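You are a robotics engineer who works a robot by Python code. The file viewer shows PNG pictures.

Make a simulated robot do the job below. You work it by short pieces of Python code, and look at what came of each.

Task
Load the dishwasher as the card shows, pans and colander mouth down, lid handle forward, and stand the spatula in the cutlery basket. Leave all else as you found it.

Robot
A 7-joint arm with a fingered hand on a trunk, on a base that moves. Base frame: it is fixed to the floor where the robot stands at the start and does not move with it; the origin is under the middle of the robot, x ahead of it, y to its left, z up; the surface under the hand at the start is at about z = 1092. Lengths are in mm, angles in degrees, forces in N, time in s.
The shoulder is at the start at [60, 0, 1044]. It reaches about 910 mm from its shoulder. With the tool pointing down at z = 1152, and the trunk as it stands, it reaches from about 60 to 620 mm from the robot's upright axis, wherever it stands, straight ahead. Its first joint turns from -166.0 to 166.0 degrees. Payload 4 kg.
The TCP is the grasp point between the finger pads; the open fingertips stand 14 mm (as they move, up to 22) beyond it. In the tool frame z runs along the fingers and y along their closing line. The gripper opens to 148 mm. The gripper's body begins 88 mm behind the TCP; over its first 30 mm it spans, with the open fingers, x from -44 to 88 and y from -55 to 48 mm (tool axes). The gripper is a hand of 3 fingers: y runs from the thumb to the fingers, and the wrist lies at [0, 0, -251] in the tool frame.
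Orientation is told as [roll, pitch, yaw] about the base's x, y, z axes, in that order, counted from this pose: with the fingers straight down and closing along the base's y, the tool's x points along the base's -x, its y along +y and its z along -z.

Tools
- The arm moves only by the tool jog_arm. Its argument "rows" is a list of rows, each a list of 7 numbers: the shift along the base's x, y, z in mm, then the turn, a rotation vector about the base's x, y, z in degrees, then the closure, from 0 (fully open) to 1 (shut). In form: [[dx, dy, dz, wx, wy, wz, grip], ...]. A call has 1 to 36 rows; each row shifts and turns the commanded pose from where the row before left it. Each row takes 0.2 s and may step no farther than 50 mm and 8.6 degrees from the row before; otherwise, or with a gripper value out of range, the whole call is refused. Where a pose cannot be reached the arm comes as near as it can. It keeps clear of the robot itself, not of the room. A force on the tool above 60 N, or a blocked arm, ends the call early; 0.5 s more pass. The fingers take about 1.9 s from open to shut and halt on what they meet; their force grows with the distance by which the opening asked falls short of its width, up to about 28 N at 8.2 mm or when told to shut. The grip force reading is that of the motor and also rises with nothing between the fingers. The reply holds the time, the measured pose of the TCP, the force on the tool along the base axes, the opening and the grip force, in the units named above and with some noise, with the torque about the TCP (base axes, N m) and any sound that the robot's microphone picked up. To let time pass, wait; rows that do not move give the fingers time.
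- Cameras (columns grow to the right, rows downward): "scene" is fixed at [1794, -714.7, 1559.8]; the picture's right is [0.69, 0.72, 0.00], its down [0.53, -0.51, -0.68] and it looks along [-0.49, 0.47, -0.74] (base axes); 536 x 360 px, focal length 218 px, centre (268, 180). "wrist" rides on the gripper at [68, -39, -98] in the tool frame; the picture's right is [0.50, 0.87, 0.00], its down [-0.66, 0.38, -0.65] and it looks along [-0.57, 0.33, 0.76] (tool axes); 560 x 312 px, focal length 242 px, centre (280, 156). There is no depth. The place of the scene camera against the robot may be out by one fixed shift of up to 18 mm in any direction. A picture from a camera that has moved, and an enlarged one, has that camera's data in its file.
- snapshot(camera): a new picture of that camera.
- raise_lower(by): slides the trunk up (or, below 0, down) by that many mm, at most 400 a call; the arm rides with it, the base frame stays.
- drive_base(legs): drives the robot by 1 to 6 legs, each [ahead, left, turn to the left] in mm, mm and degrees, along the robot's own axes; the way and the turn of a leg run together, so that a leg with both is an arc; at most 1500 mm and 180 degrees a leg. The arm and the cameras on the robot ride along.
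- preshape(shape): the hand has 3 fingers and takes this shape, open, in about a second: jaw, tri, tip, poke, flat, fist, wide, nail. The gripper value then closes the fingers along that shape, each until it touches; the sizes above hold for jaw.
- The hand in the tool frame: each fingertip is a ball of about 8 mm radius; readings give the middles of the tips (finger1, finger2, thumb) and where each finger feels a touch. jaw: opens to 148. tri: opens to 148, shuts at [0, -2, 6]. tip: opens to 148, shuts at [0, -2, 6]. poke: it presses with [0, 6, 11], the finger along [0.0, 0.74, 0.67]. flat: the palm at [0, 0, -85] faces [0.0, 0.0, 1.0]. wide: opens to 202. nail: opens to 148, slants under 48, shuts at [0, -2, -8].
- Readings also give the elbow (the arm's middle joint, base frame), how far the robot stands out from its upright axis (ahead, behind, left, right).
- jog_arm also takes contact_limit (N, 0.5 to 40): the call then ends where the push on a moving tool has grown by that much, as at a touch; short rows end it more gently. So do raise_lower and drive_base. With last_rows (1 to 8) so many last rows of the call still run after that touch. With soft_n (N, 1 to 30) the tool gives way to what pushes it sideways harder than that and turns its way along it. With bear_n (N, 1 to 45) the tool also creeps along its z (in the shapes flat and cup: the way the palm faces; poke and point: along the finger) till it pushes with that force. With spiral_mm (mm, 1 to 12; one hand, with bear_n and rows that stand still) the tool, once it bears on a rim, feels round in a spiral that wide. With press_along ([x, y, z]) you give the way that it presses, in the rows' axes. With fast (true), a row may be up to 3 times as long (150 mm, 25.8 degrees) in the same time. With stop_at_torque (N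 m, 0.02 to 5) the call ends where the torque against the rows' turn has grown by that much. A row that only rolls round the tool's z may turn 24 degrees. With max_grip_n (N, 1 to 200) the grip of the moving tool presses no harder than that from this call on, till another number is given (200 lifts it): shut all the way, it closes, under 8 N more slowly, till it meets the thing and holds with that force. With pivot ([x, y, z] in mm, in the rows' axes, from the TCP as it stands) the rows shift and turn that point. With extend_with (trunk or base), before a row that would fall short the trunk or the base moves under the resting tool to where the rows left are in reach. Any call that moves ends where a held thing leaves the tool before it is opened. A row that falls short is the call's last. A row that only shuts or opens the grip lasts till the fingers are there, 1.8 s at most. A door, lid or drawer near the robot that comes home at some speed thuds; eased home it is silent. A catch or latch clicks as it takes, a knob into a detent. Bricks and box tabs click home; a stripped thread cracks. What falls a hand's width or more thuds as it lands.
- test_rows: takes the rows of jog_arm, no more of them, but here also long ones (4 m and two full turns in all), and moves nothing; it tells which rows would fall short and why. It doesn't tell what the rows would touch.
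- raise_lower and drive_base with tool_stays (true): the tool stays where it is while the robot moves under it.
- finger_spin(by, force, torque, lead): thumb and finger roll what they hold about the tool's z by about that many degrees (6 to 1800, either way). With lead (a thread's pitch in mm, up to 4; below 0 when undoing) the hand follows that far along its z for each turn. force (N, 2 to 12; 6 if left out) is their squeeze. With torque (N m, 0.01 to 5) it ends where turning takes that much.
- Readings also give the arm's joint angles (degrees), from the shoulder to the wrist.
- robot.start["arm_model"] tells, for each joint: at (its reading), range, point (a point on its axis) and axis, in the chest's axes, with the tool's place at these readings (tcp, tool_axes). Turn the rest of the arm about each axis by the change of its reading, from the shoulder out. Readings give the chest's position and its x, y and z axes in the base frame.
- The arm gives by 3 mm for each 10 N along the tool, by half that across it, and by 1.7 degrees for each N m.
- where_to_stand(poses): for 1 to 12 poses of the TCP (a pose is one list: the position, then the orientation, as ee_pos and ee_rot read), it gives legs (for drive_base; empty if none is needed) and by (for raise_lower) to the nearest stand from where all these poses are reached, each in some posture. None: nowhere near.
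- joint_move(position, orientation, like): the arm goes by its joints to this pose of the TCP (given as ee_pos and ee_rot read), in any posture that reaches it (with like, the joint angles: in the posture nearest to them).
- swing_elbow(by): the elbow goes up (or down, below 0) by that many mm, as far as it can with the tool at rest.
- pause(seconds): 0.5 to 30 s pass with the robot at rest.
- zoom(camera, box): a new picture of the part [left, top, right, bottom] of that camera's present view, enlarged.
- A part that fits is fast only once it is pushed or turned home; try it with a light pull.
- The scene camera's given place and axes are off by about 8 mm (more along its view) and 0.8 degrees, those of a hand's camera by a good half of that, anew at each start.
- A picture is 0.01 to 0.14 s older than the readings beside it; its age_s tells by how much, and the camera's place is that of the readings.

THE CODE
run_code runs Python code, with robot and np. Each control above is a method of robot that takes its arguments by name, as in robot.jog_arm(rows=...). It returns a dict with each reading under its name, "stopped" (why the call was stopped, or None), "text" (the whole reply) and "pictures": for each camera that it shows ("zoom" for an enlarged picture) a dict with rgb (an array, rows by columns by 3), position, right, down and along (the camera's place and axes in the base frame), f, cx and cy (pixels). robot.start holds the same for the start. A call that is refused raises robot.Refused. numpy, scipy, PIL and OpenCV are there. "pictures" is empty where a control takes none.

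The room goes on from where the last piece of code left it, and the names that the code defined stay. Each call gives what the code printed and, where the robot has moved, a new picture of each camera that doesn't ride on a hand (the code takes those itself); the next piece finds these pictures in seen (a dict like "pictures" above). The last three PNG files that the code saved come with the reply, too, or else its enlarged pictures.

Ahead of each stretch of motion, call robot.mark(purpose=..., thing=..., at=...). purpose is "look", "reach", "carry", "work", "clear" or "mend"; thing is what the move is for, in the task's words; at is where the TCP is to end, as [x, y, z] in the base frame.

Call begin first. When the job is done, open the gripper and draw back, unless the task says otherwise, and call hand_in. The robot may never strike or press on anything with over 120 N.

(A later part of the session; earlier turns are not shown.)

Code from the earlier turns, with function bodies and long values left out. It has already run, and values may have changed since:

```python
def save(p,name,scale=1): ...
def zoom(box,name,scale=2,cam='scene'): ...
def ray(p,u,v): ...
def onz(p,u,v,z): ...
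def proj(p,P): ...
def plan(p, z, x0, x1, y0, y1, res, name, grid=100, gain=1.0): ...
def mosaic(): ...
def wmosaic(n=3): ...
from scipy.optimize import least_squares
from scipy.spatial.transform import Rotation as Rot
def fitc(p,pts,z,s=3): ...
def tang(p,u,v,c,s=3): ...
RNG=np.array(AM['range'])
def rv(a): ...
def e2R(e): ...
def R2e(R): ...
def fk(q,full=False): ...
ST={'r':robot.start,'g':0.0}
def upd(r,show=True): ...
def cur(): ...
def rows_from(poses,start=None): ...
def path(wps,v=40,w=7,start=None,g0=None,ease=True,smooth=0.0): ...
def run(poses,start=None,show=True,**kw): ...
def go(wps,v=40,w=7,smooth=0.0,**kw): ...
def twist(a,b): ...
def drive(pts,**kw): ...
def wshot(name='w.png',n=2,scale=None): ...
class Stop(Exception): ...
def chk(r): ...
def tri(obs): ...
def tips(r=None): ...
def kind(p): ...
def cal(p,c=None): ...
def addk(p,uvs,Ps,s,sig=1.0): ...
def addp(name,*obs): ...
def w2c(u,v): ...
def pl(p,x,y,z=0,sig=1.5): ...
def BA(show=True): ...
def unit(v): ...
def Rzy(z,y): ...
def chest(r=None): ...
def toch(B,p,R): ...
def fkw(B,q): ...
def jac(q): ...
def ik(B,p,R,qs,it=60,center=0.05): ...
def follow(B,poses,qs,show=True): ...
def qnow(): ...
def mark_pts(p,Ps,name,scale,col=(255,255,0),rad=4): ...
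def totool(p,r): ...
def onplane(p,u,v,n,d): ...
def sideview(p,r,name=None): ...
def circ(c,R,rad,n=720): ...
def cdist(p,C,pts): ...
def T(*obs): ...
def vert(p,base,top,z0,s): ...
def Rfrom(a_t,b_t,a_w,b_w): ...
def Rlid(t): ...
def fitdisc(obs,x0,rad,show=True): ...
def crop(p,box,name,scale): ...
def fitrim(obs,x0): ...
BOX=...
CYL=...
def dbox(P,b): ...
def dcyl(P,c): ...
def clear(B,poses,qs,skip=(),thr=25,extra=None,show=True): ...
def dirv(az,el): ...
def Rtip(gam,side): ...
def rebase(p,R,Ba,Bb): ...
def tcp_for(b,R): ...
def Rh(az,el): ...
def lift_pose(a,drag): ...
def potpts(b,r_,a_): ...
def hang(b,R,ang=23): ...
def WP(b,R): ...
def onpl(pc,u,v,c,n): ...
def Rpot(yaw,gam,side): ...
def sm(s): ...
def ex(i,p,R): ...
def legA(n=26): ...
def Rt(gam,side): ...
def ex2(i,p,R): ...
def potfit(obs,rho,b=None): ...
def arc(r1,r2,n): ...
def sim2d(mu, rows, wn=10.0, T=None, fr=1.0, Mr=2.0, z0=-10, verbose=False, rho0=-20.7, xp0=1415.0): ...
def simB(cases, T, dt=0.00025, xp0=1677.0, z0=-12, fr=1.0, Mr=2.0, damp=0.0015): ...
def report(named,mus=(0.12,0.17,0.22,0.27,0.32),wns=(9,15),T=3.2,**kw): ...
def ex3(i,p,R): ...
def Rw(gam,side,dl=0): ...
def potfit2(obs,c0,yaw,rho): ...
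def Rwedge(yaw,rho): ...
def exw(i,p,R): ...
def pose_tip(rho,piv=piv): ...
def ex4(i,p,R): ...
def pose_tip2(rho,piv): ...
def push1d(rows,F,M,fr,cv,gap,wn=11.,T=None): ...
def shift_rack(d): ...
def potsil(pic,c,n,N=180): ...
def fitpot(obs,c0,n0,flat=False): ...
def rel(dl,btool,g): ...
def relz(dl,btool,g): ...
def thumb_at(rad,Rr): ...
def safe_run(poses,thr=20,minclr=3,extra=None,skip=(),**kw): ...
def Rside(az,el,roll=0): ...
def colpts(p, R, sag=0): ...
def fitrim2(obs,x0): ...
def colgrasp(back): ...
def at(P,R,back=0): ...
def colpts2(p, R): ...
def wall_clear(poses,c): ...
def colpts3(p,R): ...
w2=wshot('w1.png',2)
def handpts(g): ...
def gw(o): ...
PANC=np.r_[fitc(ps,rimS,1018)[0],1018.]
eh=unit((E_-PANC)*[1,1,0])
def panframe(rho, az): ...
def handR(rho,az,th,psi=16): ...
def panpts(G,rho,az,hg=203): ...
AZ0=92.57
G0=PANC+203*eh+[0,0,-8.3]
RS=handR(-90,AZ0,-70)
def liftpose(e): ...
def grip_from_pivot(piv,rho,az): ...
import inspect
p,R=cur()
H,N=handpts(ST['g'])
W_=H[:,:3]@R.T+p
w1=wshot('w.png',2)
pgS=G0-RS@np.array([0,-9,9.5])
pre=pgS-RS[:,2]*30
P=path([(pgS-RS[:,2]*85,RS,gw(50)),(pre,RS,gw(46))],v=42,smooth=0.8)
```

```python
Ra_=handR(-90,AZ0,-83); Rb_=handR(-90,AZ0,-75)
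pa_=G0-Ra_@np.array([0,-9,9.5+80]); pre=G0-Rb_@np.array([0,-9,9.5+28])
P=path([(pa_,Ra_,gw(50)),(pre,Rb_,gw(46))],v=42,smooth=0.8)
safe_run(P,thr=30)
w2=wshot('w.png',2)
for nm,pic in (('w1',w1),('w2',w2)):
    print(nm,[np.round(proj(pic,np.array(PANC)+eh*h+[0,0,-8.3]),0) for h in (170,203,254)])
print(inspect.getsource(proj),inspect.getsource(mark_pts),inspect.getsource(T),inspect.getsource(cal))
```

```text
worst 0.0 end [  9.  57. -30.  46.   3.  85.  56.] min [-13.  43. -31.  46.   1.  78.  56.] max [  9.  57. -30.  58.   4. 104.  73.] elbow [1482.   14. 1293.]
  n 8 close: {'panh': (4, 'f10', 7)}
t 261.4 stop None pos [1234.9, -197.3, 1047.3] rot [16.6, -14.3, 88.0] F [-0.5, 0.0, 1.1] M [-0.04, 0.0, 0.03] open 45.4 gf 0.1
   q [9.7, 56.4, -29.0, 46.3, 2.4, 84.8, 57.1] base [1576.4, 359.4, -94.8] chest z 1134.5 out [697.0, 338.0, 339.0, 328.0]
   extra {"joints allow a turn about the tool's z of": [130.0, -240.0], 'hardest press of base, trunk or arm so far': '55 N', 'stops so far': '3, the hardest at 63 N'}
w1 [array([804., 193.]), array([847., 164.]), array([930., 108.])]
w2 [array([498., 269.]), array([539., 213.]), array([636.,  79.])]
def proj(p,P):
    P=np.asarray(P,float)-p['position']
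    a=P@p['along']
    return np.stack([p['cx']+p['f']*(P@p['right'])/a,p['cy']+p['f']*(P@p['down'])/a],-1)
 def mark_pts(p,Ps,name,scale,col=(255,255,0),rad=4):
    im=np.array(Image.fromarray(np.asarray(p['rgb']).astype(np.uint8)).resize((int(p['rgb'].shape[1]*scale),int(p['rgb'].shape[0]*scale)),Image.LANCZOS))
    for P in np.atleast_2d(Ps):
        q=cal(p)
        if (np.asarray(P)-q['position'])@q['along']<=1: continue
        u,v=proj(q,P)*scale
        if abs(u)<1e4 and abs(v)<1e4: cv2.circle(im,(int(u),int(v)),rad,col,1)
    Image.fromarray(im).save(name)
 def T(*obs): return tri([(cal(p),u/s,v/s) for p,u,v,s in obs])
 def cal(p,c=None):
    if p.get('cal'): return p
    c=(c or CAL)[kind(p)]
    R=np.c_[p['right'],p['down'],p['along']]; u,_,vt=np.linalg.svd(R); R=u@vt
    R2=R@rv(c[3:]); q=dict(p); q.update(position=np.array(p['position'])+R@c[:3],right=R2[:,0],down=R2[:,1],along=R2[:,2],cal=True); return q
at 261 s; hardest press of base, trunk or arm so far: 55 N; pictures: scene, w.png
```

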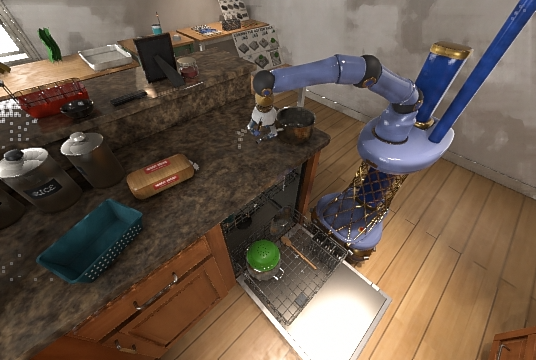

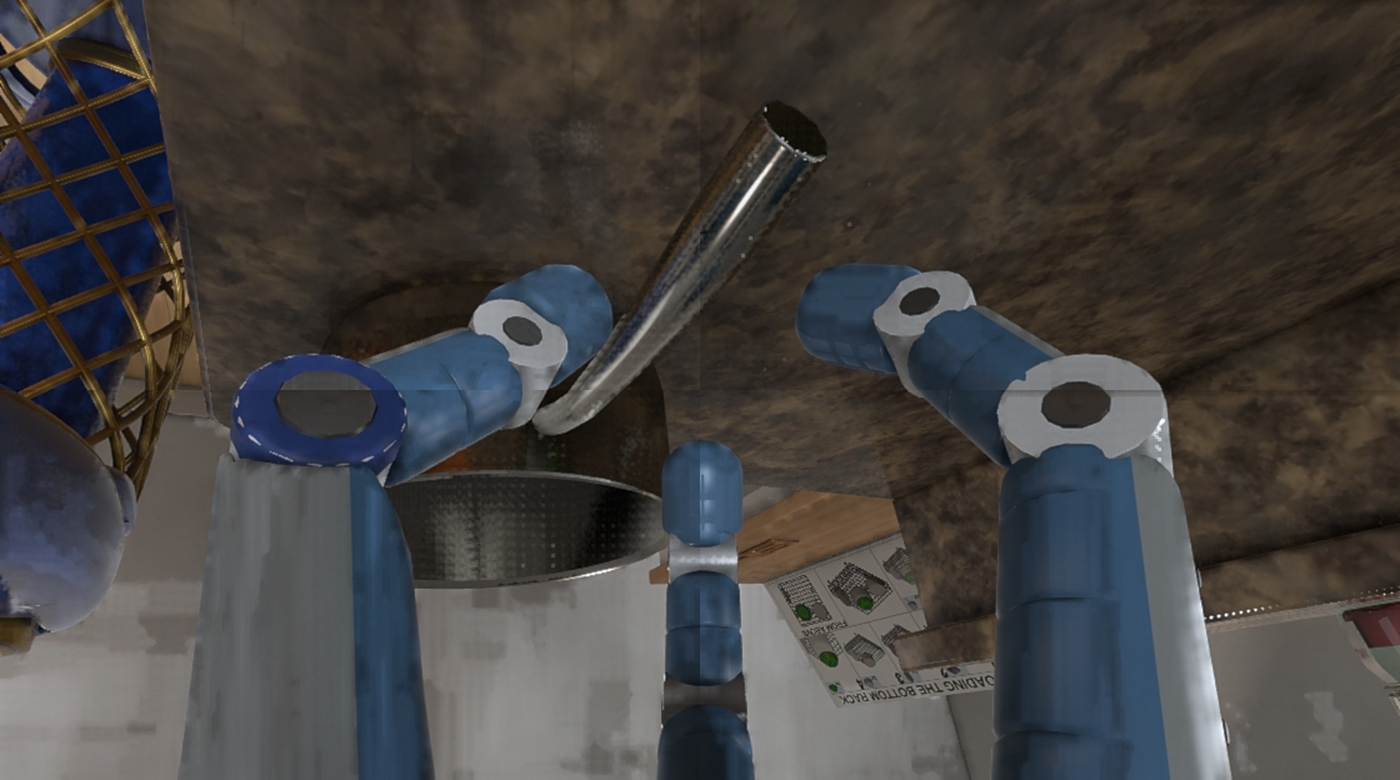

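```python
print('end',T((w1,1155,153,1.25),(w2,794,130,1.25)))
pts=[np.array(PANC)+eh*h+[0,0,-8.3] for h in (150,170,190,203,220,240,254)]
print((proj(cal(w2),pts)*1.25).round()); print((proj(cal(w1),pts)*1.25).round())
def plane_of(pic,a,b,s=1.25):
    c=cal(pic); r1=ray(c,a[0]/s,a[1]/s); r2=ray(c,b[0]/s,b[1]/s)
    if isinstance(r1,tuple): r1=r1[1]; r2=r2[1]
    return np.array(c['position']),unit(np.cross(r1,r2))
zw=zoom([230,20,350,180],'zw.png',3,cam='wrist')
```

```text
end (array([1237.7, -238.1, 1012.6]), [1.7, 1.7])
[[602. 389.]
 [627. 357.]
 [656. 320.]
 [677. 291.]
 [710. 249.]
 [757. 187.]
 [797. 135.]]
[[ 973.  270.]
 [1002.  251.]
 [1033.  230.]
 [1055.  215.]
 [1086.  194.]
 [1125.  168.]
 [1156.  147.]]
at 261 s; hardest press of base, trunk or arm so far: 55 N; pictures: zw.png
```

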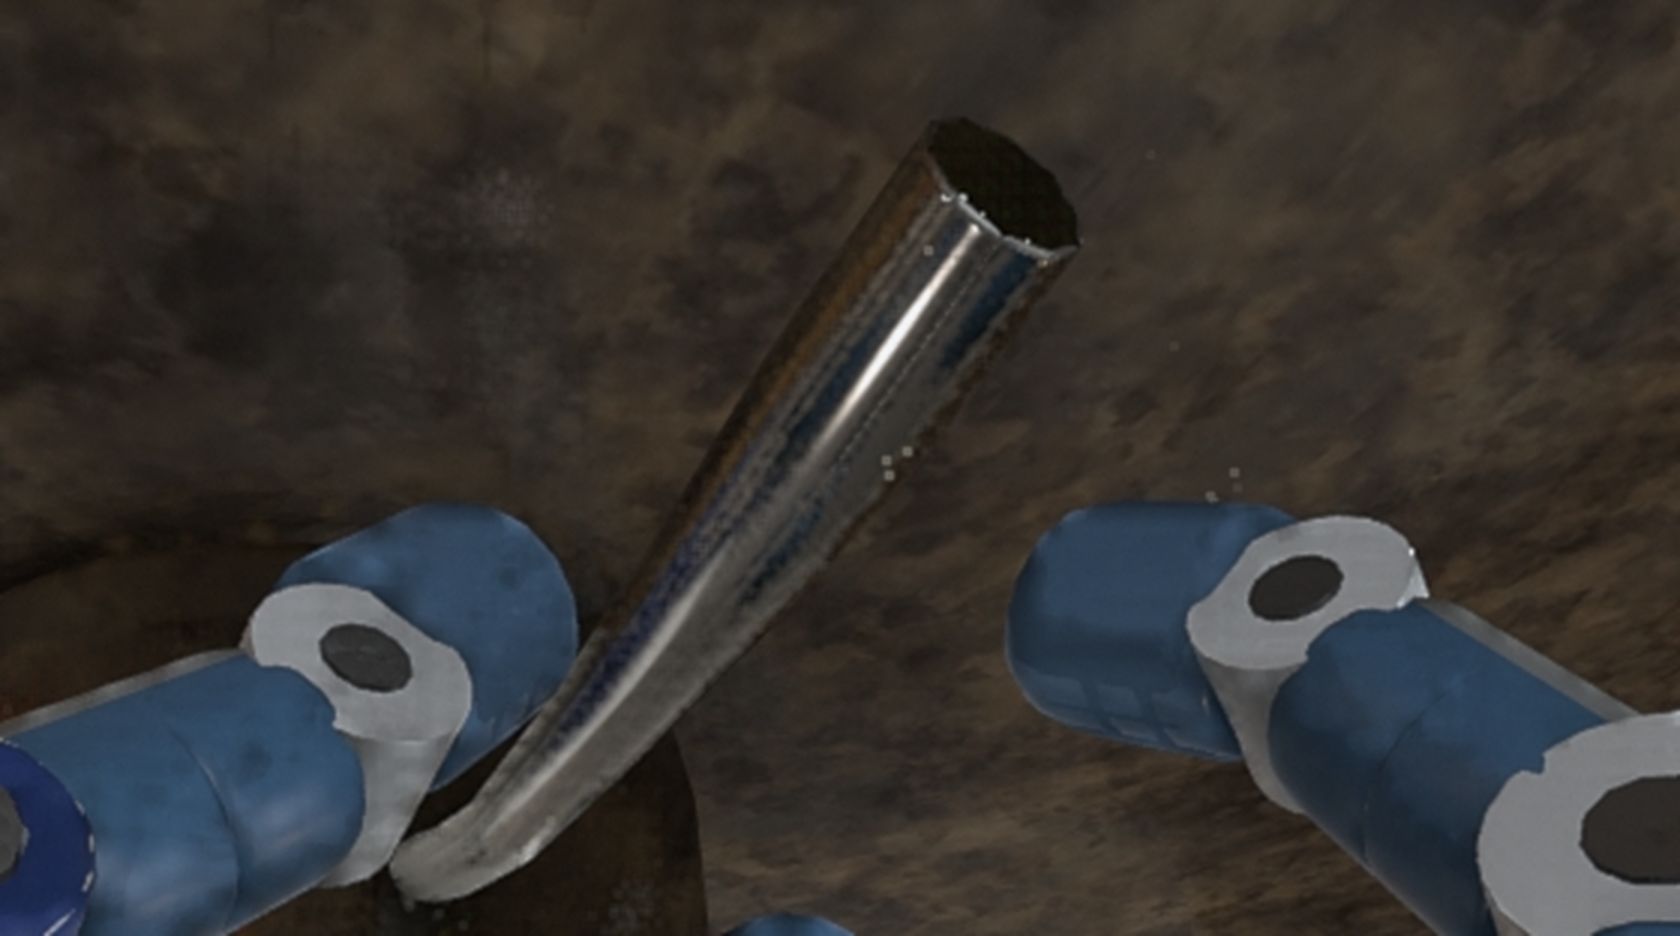

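```python
G0=G0+np.array([1,0,1.5])
pgS=G0-RS@np.array([0,-8,9.0])
P=path([(pgS,RS,gw(36))],v=14,w=3)
P+= [(pgS,RS,1.0)]*2
r=safe_run(P,thr=10,max_grip_n=20)
print(r['fingertips'])
p,R=cur(); print('tips tool',((np.array(r['fingertips'])-p)@R).round(1) if not isinstance(r['fingertips'],dict) else r['fingertips'])
w3=wshot('w.png',2)
```

```text
worst 0.1 end [ 11.  62. -29.  40.   1.  89.  58.] min [ 11.  60. -29.  40.   1.  87.  57.] max [ 11.  62. -29.  43.   2.  89.  58.] elbow [1469.    4. 1262.]
  n 4 close: {'panh': (-16, 'thumb0', 3)}
t 263.7 stop None pos [1229.5, -187.1, 1022.4] rot [16.8, -19.3, 87.2] F [-0.9, 1.2, 1.4] M [-0.03, -0.03, -0.06] open 19.9 gf 12.7
   q [10.9, 61.5, -29.3, 41.9, 1.5, 88.3, 57.3] base [1576.3, 359.4, -94.8] chest z 1134.5 out [710.0, 338.0, 339.0, 327.0]
   extra {'mean force': [0.07, 0.26, 0.55], 'touch': [[8.7, 3.3, 4.6], [-4.0, 2.0, 8.0], [-0.6, -14.4, 7.5]], "joints allow a turn about the tool's z of": [120.0, -240.0], 'hardest press of base, trunk or arm so far': '55 N', 'stops so far': '3, the hardest at 63 N'}
[[7.7, 8.4, 1.5], [-6.3, 5.0, 3.6], [-0.3, -18.8, 4.9]]
tips tool [[ 209.5  886.  1320.8]
 [ 212.6  900.1 1321.6]
 [ 234.3  895.9 1310.9]]
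at 264 s; hardest press of base, trunk or arm so far: 55 N; pictures: scene, w.png
```

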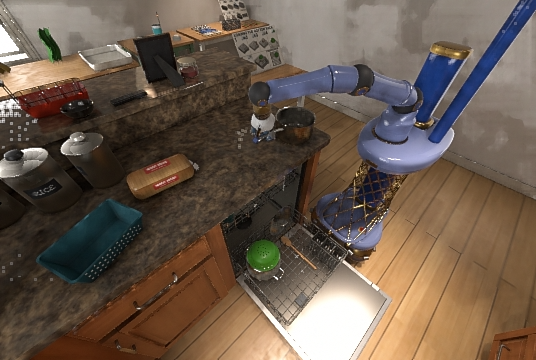

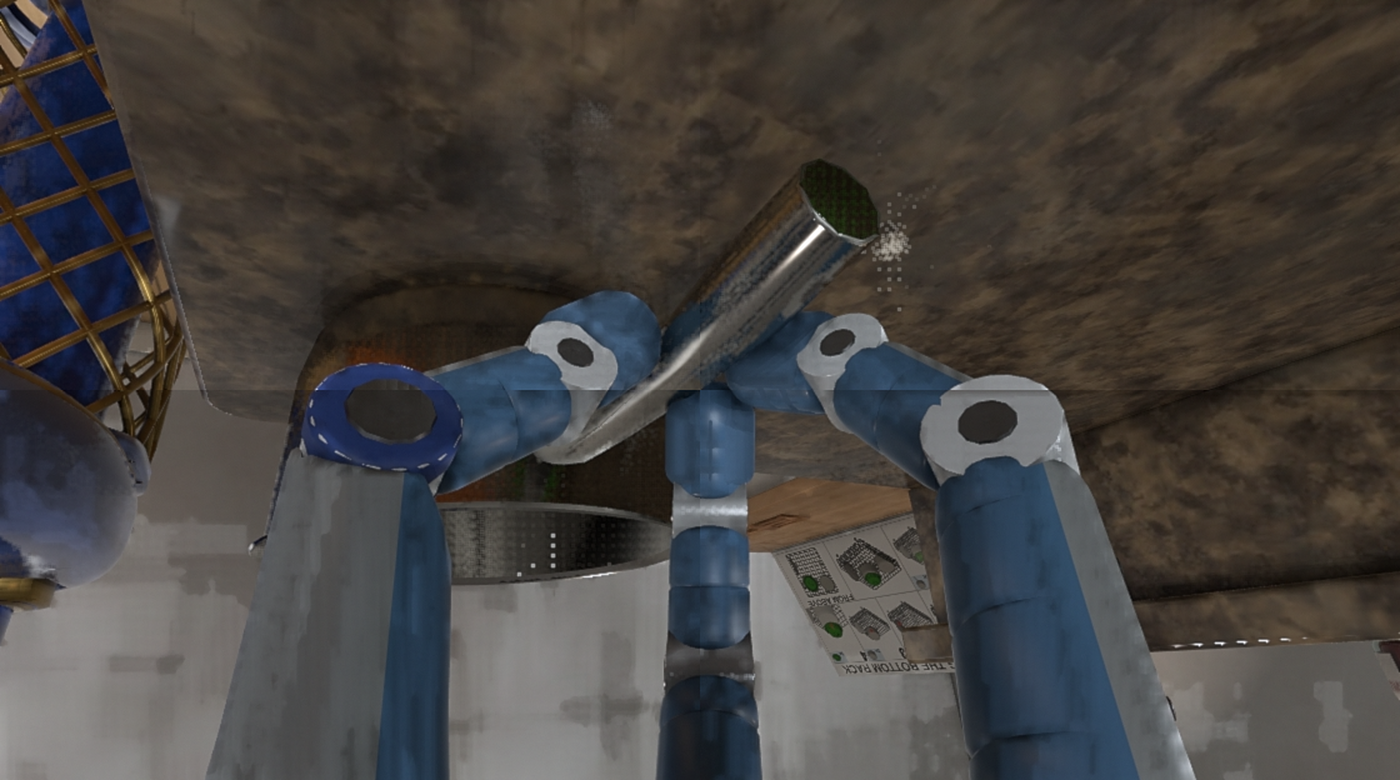

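```python
robot.mark(purpose='reach',thing='saucepan',at=list(map(float,(pgS+RS[:,2]*6.5).round())))
p,R=cur(); pg2=pgS+RS[:,2]*6.3+RS[:,1]*(-0.5)
P=[(p,R,gw(30)),(p*0.5+pg2*0.5,RS,gw(30)),(pg2,RS,gw(30)),(pg2,RS,1.0),(pg2,RS,1.0),(pg2,RS,1.0)]
r=run(P,max_grip_n=24)
def tips(r=None):
    r=r or ST['r']; ft=np.array(r['fingertips']); print('tips',ft.tolist()); 
    tc=r.get('touch')
    if tc:
        for a,b in zip(ft,tc):
            if b is not None and len(b)==3: d=np.array(b)-a; print('  n',unit(d).round(2),'d',np.linalg.norm(d).round(1))
tips()
w3=wshot('w.png',2)
```

```text
t 266.9 stop None pos [1227.6, -188.3, 1013.8] rot [16.6, -19.2, 86.7] F [-0.2, 1.5, 0.5] M [-0.01, 0.02, -0.03] open 17.1 gf 17.5
   q [11.4, 62.6, -29.2, 41.1, 1.8, 88.2, 57.8] base [1576.3, 359.4, -94.8] chest z 1134.4 out [711.0, 338.0, 339.0, 330.0]
   extra {'mean force': [0.15, 0.3, -0.08], 'touch': [[2.5, 1.9, 2.5], [-4.7, 2.1, 1.9], [-0.5, -14.9, 2.5]], "joints allow a turn about the tool's z of": [120.0, -240.0], 'hardest press of base, trunk or arm so far': '55 N', 'stops so far': '3, the hardest at 63 N'}
tips [[5.3, 3.8, 3.1], [-7.2, 6.7, 3.0], [-0.3, -18.8, 4.9]]
  n [-0.81 -0.55 -0.17] d 3.4
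  n [ 0.47 -0.86 -0.21] d 5.3
  n [-0.04  0.85 -0.52] d 4.6
at 267 s; hardest press of base, trunk or arm so far: 55 N; pictures: scene, w.png
```

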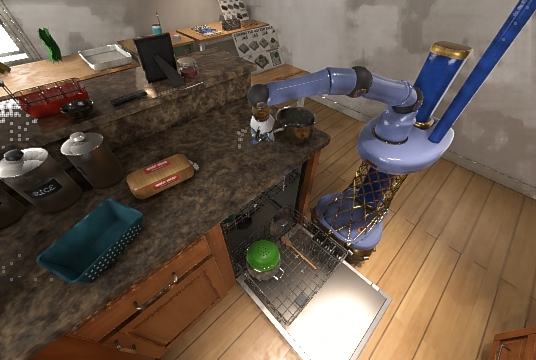

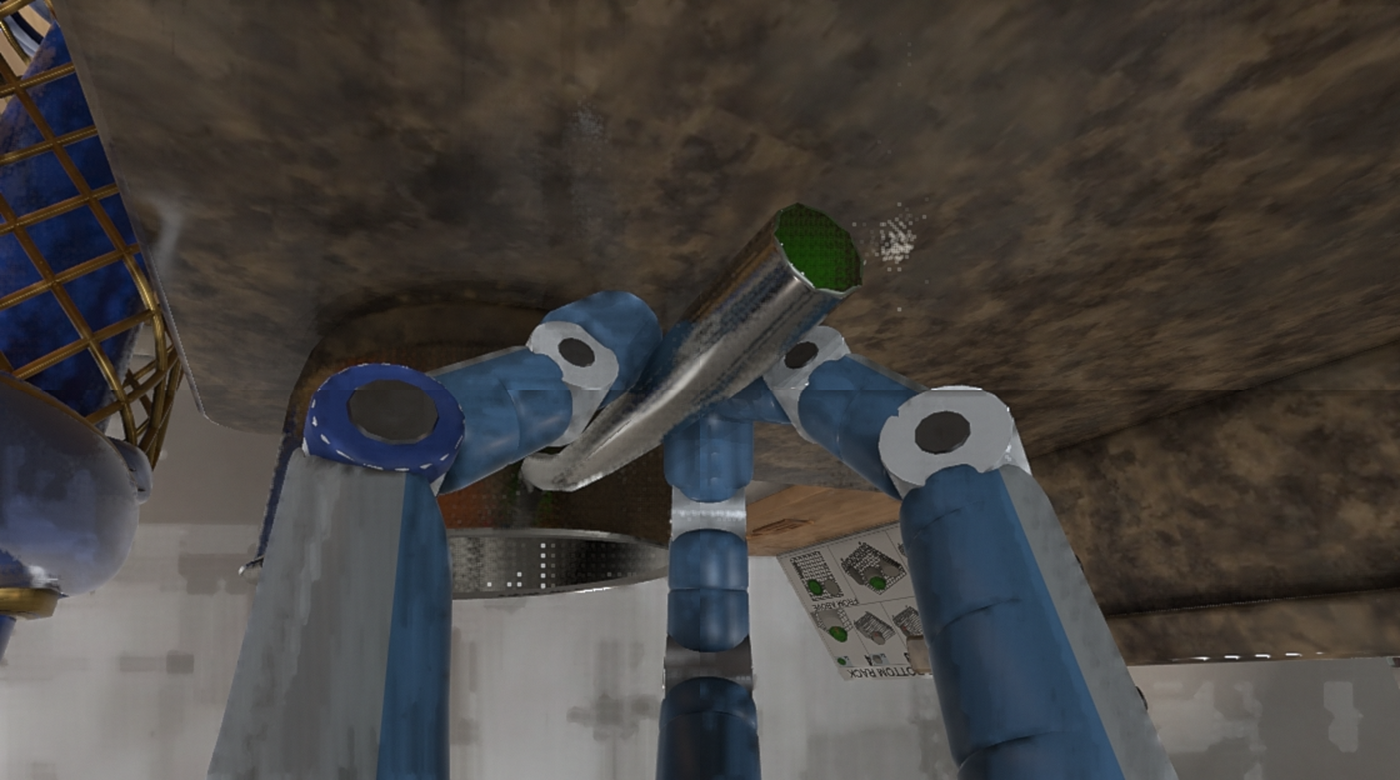

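```python
GT=np.array([0,-7,1.5])
p,R=cur(); Gn=p+R@GT; dG=Gn-liftpose(0)[0]; print(Gn,dG)
def LP(e):
    G,R_=liftpose(e); G=G+dG*np.array([1,1,1.]); return (G-R_@GT,R_,1.0)
Pall=[LP(e) for e in (2,5,8,11,14,16,19,23,28,33,38,43,48,53,58,62,66,70,73,74)]
print(robot.test_rows(rows=rows_from(Pall))['text'])
clear(chest(),Pall,qnow(),skip=('pan','panh'),thr=40)
robot.mark(purpose='carry',thing='saucepan',at=[1650,-175,235])
r=run(Pall[:6],max_grip_n=27); tips()
w4=wshot('w.png',2); zs=zoom([235,85,335,155],'zs.png',3)
```

```text
[1233.93438372 -187.5329466  1010.5538928 ] [ 0.87742587 -0.919101    1.0538928 ]
every row is in reach
fingertips at the last pose, as now bent (base frame): [[1219.0, -17.0, 1221.0], [1220.0, -5.0, 1219.0], [1242.0, -18.0, 1216.0]]
worst 0.1 end [ 19.  11. -31.  85.  10.  75.  47.] min [ 11.  11. -31.  43.   2.  75.  47.] max [ 19.  61. -29.  85.  10.  87.  58.] elbow [1517.  219. 1459.]
  n 20 close: {}
t 268.6 stop None pos [1228.7, -170.8, 1088.4] rot [16.1, -12.6, 84.6] F [-0.1, 1.1, -2.9] M [0.0, 0.04, 0.05] open 11.5 gf 0.0
   q [10.3, 50.2, -30.0, 50.6, 2.4, 85.8, 57.5] base [1576.3, 359.4, -94.8] chest z 1134.4 out [674.0, 338.0, 339.0, 327.0]
   extra {"joints allow a turn about the tool's z of": [130.0, -250.0], 'hardest press of base, trunk or arm so far': '55 N', 'stops so far': '3, the hardest at 63 N'}
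tips [[2.6, -2.9, 1.7], [-4.6, 2.3, 4.2], [-0.3, -11.7, 3.2]]
at 269 s; hardest press of base, trunk or arm so far: 55 N; pictures: scene, w.png, zs.png
```

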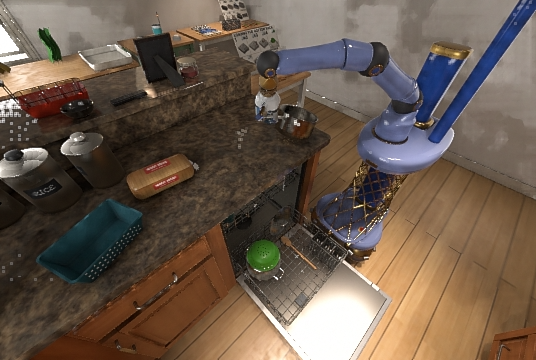

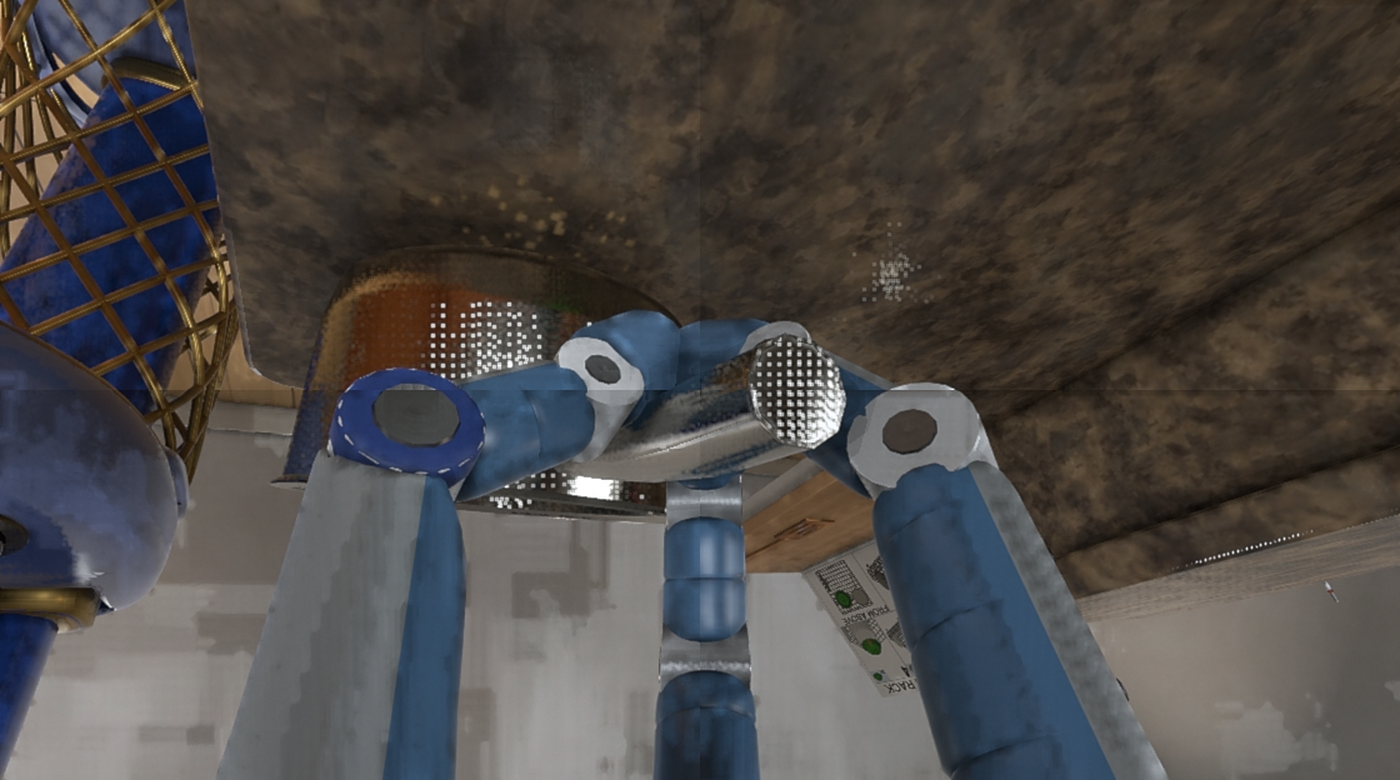

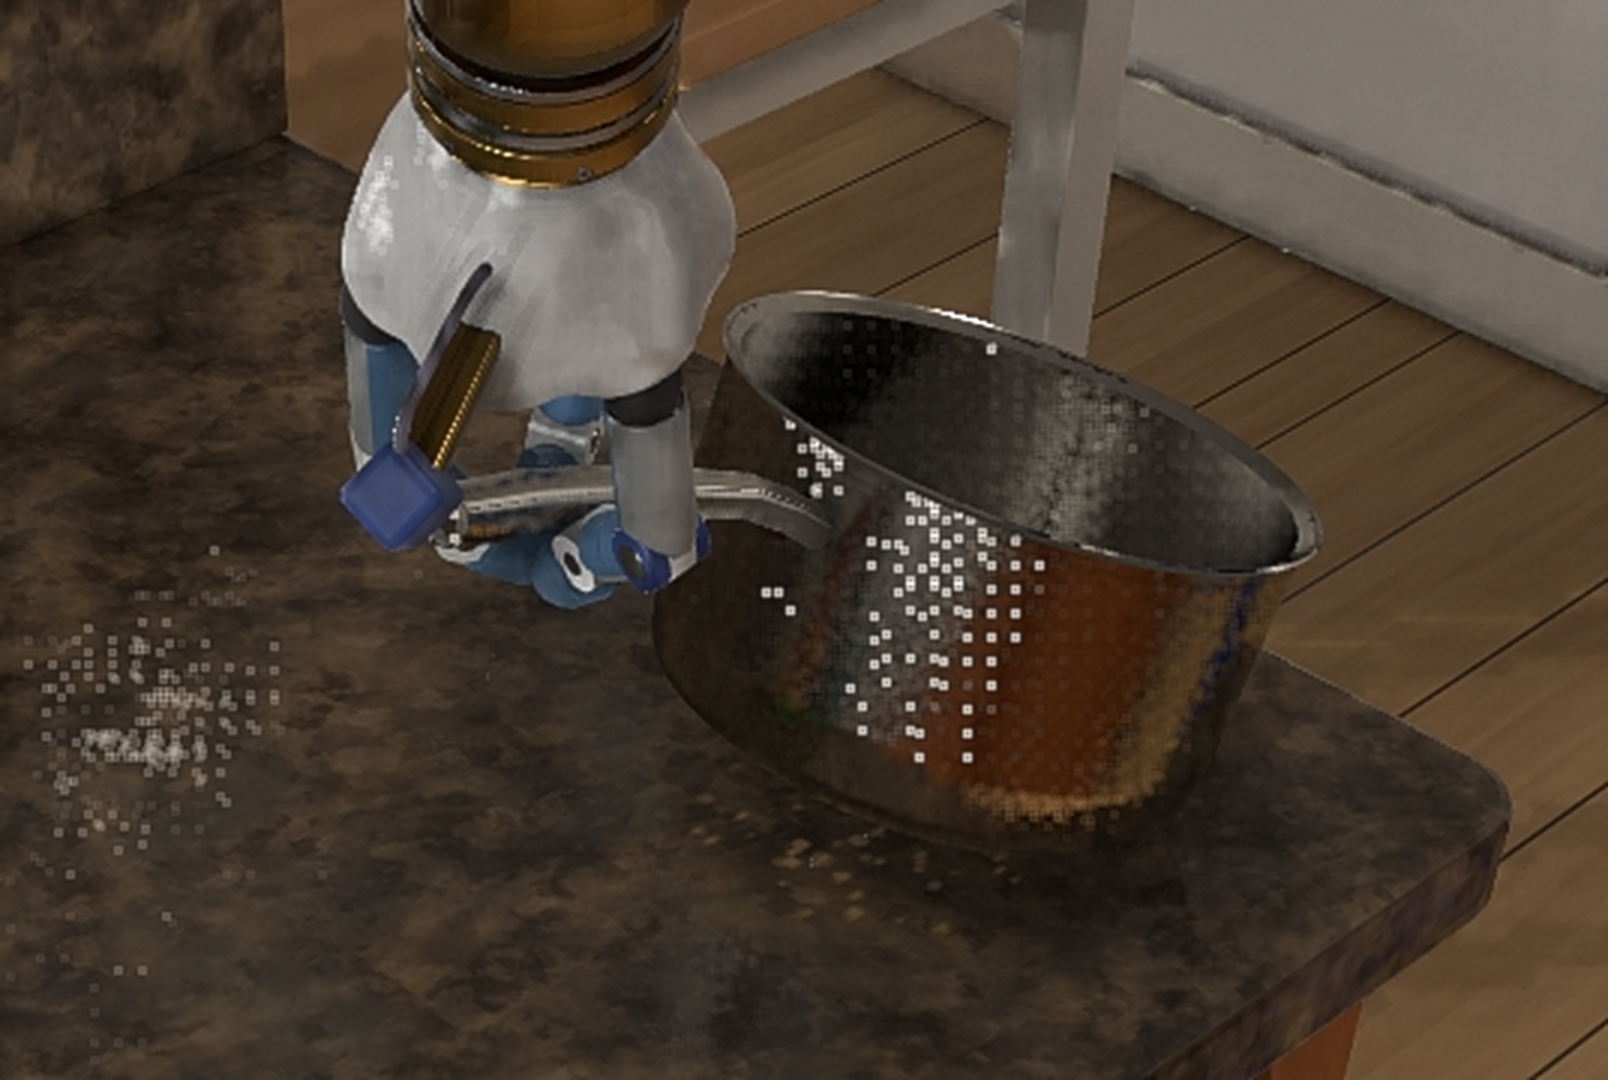

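```python
print(RNG)
def panfit(obs,c0,az0,e0,fixr=95.5):
    # obs: list of (pic,pts,scale); rim circle fit -> centre, az, e
    def res(x):
        c=x[:3]; d,n,l=panframe(x[4]-90,x[3]+180); out=[]
        for pic,pts,s in obs:
            cp_=cal(pic)
            for u,v in pts:
                o,dr=ray(cp_,u/s,v/s); t=((c-o)@n)/(dr@n); X=o+t*dr
                an=np.arctan2((X-c)@l,(X-c)@d)+np.linspace(-.5,.5,101); Y=c+fixr*(np.cos(an)[:,None]*d+np.sin(an)[:,None]*l)
                out.append(np.linalg.norm(np.cross(Y-o,dr),axis=1).min())
        return out
    r=least_squares(res,np.r_[c0,az0,e0],diff_step=1e-4); return r.x,np.round(r.fun,1)
rimz=[(724,335),(745,303),(810,290),(900,298),(1000,324),(1100,360),(1200,410),(1290,475),(1322,530),(1295,568),(1230,577),(1140,567),(1040,541),(940,506),(840,452),(760,391)]
print(panfit([(zs,rimz,3)],[1225,30,1040],-87,20))
B=chest()
for az in (-70,-62,-55,-48):
    for th in (-45,-35,-25,-15):
        piv=np.array([1221,80,0]); G=piv+dirv(az,0)*285; G[2]=1010
        R_=handR(-90,az+180,th); q,e,er=ik(B,G,R_,qnow())
        print(az,th,G.round(),q.round(),round(e,1),round(er,1))
```

```text
[[-164.  164.]
 [ -84.  118.]
 [-147.  147.]
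 [   2.  147.]
 [-164.  164.]
 [-115.  115.]
 [-172.  172.]]
(array([1231.18009536,   32.70465271, 1034.8991533 , -102.34840626,   18.50569545]), array([0.2, 0.2, 0.1, 0.3, 0.3, 0. , 0.1, 0.3, 0.4, 0.1, 0.1, 0. , 0.1, 0.6, 0.2, 0.4]))
-70 -45 [1318. -188. 1010.] [  0.  73. -32.  31.  -8. 107.  53.] 0.0 0.0
-70 -35 [1318. -188. 1010.] [  1.  79. -35.  23. -10. 110.  51.] 13.2 6.7
-70 -25 [1318. -188. 1010.] [ -0.  83. -37.  22. -13. 110.  50.] 28.6 14.5
-70 -15 [1318. -188. 1010.] [ -1.  86. -40.  21. -15. 110.  47.] 41.1 21.3
-62 -45 [1355. -172. 1010.] [-12.  62. -35.  58. -10.  91.  52.] 0.0 0.0
-62 -35 [1355. -172. 1010.] [-10.  71. -37.  44. -11. 104.  51.] 0.0 0.0
-62 -25 [1355. -172. 1010.] [ -2.  87. -43.  15. -11. 115.  45.] 37.8 9.1
-62 -15 [1355. -172. 1010.] [ -7.  86. -44.  26. -16. 113.  45.] 23.6 11.3
-55 -45 [1384. -153. 1010.] [-20.  55. -36.  73. -12.  82.  53.] 0.0 0.0
-55 -35 [1384. -153. 1010.] [-20.  63. -38.  63. -13.  92.  52.] 0.0 0.0
-55 -25 [1384. -153. 1010.] [-18.  72. -41.  53. -14. 103.  50.] 0.0 0.0
-55 -15 [1384. -153. 1010.] [-15.  81. -43.  40. -17. 114.  47.] 0.0 0.0
-48 -45 [1412. -132. 1010.] [-28.  49. -37.  86. -16.  74.  54.] 0.0 0.0
-48 -35 [1412. -132. 1010.] [-28.  57. -39.  78. -16.  83.  53.] 0.0 0.0
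-48 -25 [1412. -132. 1010.] [-28.  65. -42.  70. -16.  92.  52.] 0.0 0.0
-48 -15 [1412. -132. 1010.] [-27.  73. -44.  62. -17. 101.  50.] 0.0 0.0
at 269 s; hardest press of base, trunk or arm so far: 55 N; pictures: none, as the robot has not moved
```

```python
p,R=cur(); GTc=np.array([0,-5,-13.]); pv0=np.array([1226,80.,0])
def hook(e,az,th):
    er=np.radians(e); G=pv0+dirv(az,0)*(295*np.cos(er)-86.5*np.sin(er)); G[2]=923+295*np.sin(er)+86.5*np.cos(er)
    R_=handR(e-90,az+180,th); return G-R_@GTc,R_,1.0
print(hook(18.7,-88.5,-58)[0],p, np.degrees(Rot.from_matrix(hook(18.7,-88.5,-58)[1]@R.T).as_rotvec()))
S_=[(18.3,-86.5,-58),(17.5,-82,-58),(16,-76,-57),(14,-70,-56),(11.5,-64,-55),(8.5,-59,-54),(5.5,-56,-53),(3,-54.5,-52),(1.2,-54,-51),(0,-54,-50),(-0.9,-54,-50)]
P=[hook(*s_) for s_ in S_]
robot.mark(purpose='mend',thing='saucepan',at=[float(x) for x in P[-1][0].round()])
r=safe_run(P,thr=30,skip=('pan','panh'),max_grip_n=10); tips()
w4=wshot('w.png',2); zs=zoom([245,95,345,165],'zs.png',3)
```

```text
[1224.65272536 -168.24490606 1088.57315868] [1228.7 -170.8 1088.4] [-0.50435661 -0.54381464 -1.82379223]
worst 0.0 end [-20.  52. -33.  77. -14.  76.  54.] min [-20.  41. -33.  52. -14.  72.  52.] max [ 10.  52. -30.  81.   3.  85.  57.] elbow [1627.   19. 1316.]
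  n 11 close: {}
t 271.6 stop stopped in row 11: the held thing left the tool; the commanded pose is now the measured one pos [1388.4, -159.0, 997.4] rot [20.7, -38.8, 112.8] F [0.0, 0.0, -0.2] M [0.02, 0.01, -0.01] open 0.0 gf 1.1
   q [-17.2, 51.0, -28.6, 76.7, -16.7, 77.2, 56.1] base [1576.4, 359.4, -94.7] chest z 1134.4 out [674.0, 338.0, 339.0, 314.0]
   extra {"joints allow a turn about the tool's z of": [160.0, -250.0], 'hardest press of base, trunk or arm so far': '55 N', 'stops so far': '3, the hardest at 63 N', 'stopped in row 11': 'the held thing left the tool; the commanded pose is now the measured one'}
tips [[5.8, 2.0, 7.3], [-6.5, 4.1, 7.8], [-0.1, -10.1, 7.0]]
at 272 s; hardest press of base, trunk or arm so far: 55 N; pictures: scene, w.png, zs.png
```

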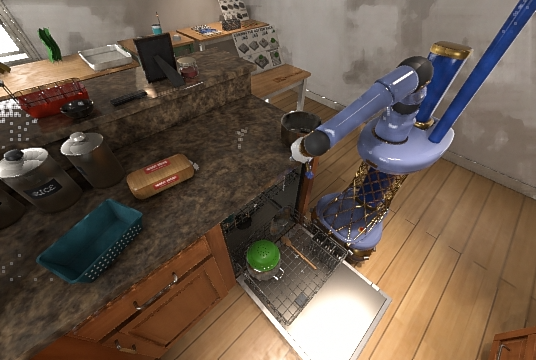

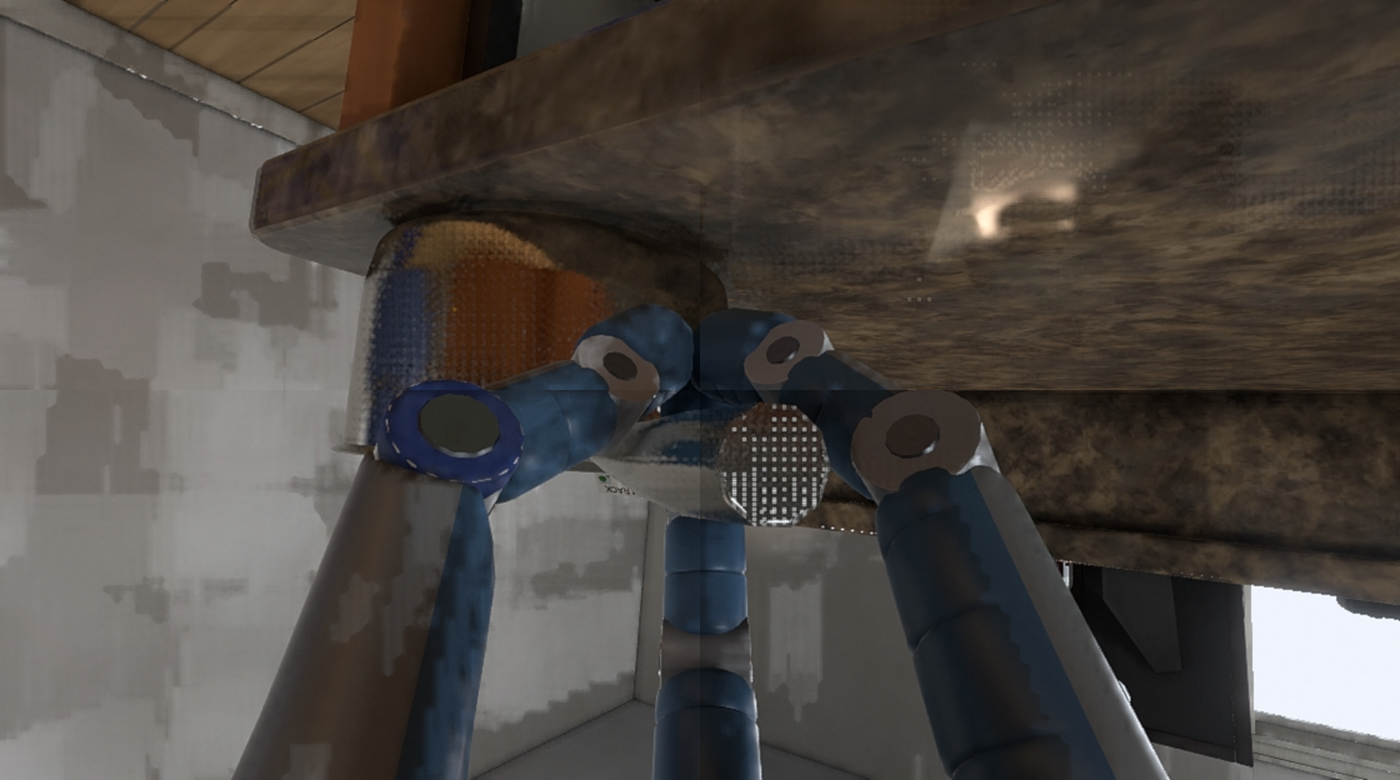

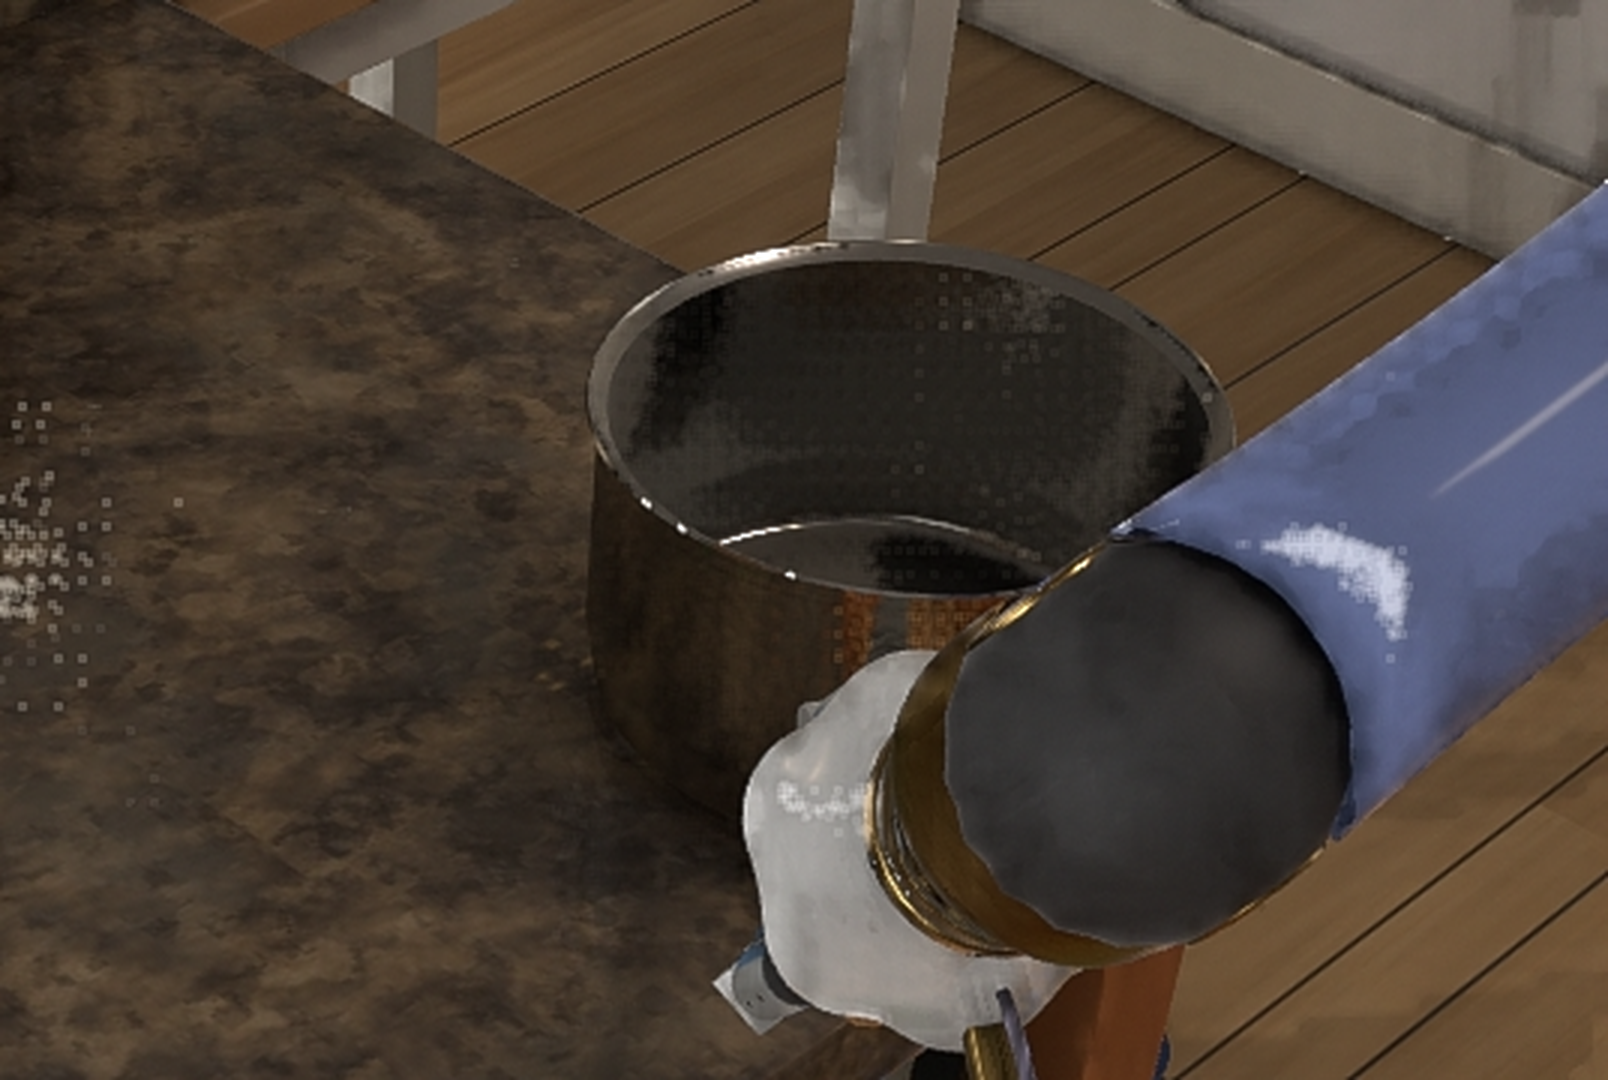

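```python
rimz=[(585,400),(600,345),(660,287),(760,250),(880,238),(1000,250),(1110,292),(1190,352),(1232,420),(1000,598),(900,596),(790,578),(700,543),(640,503),(600,455)]
cs=cal(zs); Pz=np.array([onz(cs,u/3,v/3,1018) for u,v in rimz]); 
def fitcirc(P,r=None):
    f=lambda x: np.hypot(P[:,0]-x[0],P[:,1]-x[1])-(r or x[2]); o=least_squares(f,np.r_[P[:,:2].mean(0),90]); return o.x.round(1),o.fun.round(1)
print(fitcirc(Pz),fitcirc(Pz,95.5)[0])
cw=cal(w4); o,dr=ray(cw,774/1.25,465/1.25); print(o.round(1),dr.round(3))
# depth from the end's apparent size, with the earlier picture as scale
def endsize(pic,a,b):
    c=cal(pic); return np.arccos(ray(c,a[0]/1.25,a[1]/1.25)[1]@ray(c,b[0]/1.25,b[1]/1.25)[1])
a2=endsize(w2,(768,102),(827,157)); d2=np.linalg.norm(np.array([1236.7,-238,1011.5])-cal(w2)['position']); print('diam',a2*d2)
a4=endsize(w4,(772,402),(772,528)); dd_=a2*d2/a4; print(dd_,(o+dr*dd_).round(1))
print([ (o+dr*t).round(1) for t in (70,75,80,85)])
```

```text
(array([1270.5,    5.9,   96.1]), array([-0.9, -0.9, -0.1,  0.1,  0.8,  2.1, -0.3, -1.7, -0.7,  1. , -0.1,  0.5,  0.4,  0.2, -0.3])) [1270.3    5.7   90. ]
[1497.7 -223.1 1010. ] [-0.911  0.412  0.008]
diam 14.99792119256005
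73.74737781476782 [1430.6 -192.7 1010.6]
[array([1434. , -194.3, 1010.6]), array([1429.4, -192.2, 1010.6]), array([1424.9, -190.2, 1010.6]), array([1420.3, -188.1, 1010.7])]
at 272 s; hardest press of base, trunk or arm so far: 55 N; pictures: none, as the robot has not moved
```

```python
PANC=np.array([1270.4,5.8,1018]); HEND=np.array([1430.6,-192.7,1010.6]); eh=unit(np.r_[(HEND-PANC)[:2],0]); AZ0=np.degrees(np.arctan2(eh[1],eh[0]))+180
G0=HEND-eh*52; print(AZ0,G0)
CYL['pan']=(1270,6,96,914,1018); BOX.pop('panh',None)
p,R=cur(); print('tube in tool',((G0-p)@R).round(1),(eh@R).round(2))
TH0=-17; RS=handR(-90,AZ0,TH0); pgS=G0-RS@np.array([0,-1,4.])
tube=np.array([HEND-eh*s for s in np.linspace(0,110,45)])
def tubeclr(P):
    out=[]
    for p_,R_,g_ in P:
        H,N=handpts(g_); W_=H[:,:3]@R_.T+p_; D=np.linalg.norm(W_[:,None]-tube[None],axis=2).min(1)-H[:,3]-7.5; j=D.argmin(); out.append((round(D[j]),N[j]))
    return out
P=[(p,R,gw(42))]+path([(pgS,RS,gw(36))],v=10,w=6.5,g0=gw(42))
print(tubeclr(P)); clear(chest(),P,qnow(),thr=40); print(robot.test_rows(rows=rows_from(P))['text'])
```

```text
128.90536510279208 [1397.94213171 -152.23441414 1010.6       ]
tube in tool [-10.3  -7.6 -12.2] [ 0.75 -0.05 -0.66]
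[(6, 'f20'), (6, 'f20'), (5, 'f20'), (6, 'f20'), (8, 'f20'), (11, 'f20'), (13, 'f20')]
worst 0.0 end [-19.  76. -40.  49. -19. 108.  49.] min [-20.  51. -40.  49. -19.  77.  49.] max [-17.  76. -29.  77. -16. 108.  56.] elbow [1633.  -29. 1188.]
  n 7 close: {}
every row is in reach
fingertips at the last pose, as now bent (base frame): [[1394.0, -153.0, 1006.0], [1392.0, -149.0, 1018.0], [1403.0, -144.0, 1008.0]]
at 272 s; hardest press of base, trunk or arm so far: 55 N; pictures: scene
```

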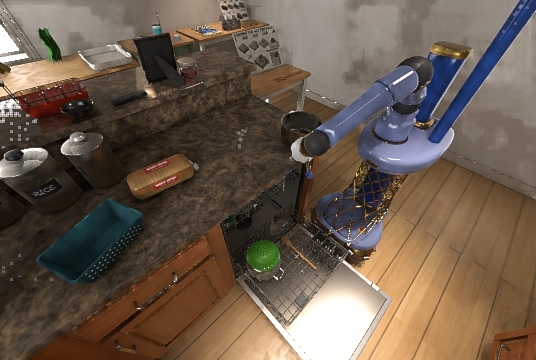

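```python
robot.mark(purpose='reach',thing='saucepan',at=[float(x) for x in pgS.round()])
P2_=P+[(pgS,RS,1.0)]*3
r=run(P2_,max_grip_n=26); tips()
w4=wshot('w.png',2)
```

```text
t 275.5 stop None pos [1399.2, -154.3, 1012.9] rot [44.5, -67.0, 86.7] F [-1.2, 1.3, 0.1] M [-0.01, 0.01, -0.01] open 12.9 gf 18.7
   q [-17.1, 74.0, -32.8, 49.4, -24.9, 109.3, 52.1] base [1576.3, 359.4, -94.8] chest z 1134.4 out [748.0, 338.0, 339.0, 314.0]
   extra {'mean force': [-0.51, 0.34, 0.07], 'touch': [[8.1, 4.3, 3.7], [-8.1, 4.4, 5.0], [-0.5, -7.0, 5.2]], "joints allow a turn about the tool's z of": [150.0, -230.0], 'hardest press of base, trunk or arm so far': '55 N', 'stops so far': '3, the hardest at 63 N'}
tips [[11.9, 8.1, 6.6], [-12.4, 6.4, 5.0], [0.3, -11.8, 4.9]]
  n [-0.62 -0.62 -0.47] d 6.1
  n [ 0.91 -0.42  0.  ] d 4.7
  n [-0.16  0.98  0.06] d 4.9
at 276 s; hardest press of base, trunk or arm so far: 55 N; pictures: scene, w.png
```

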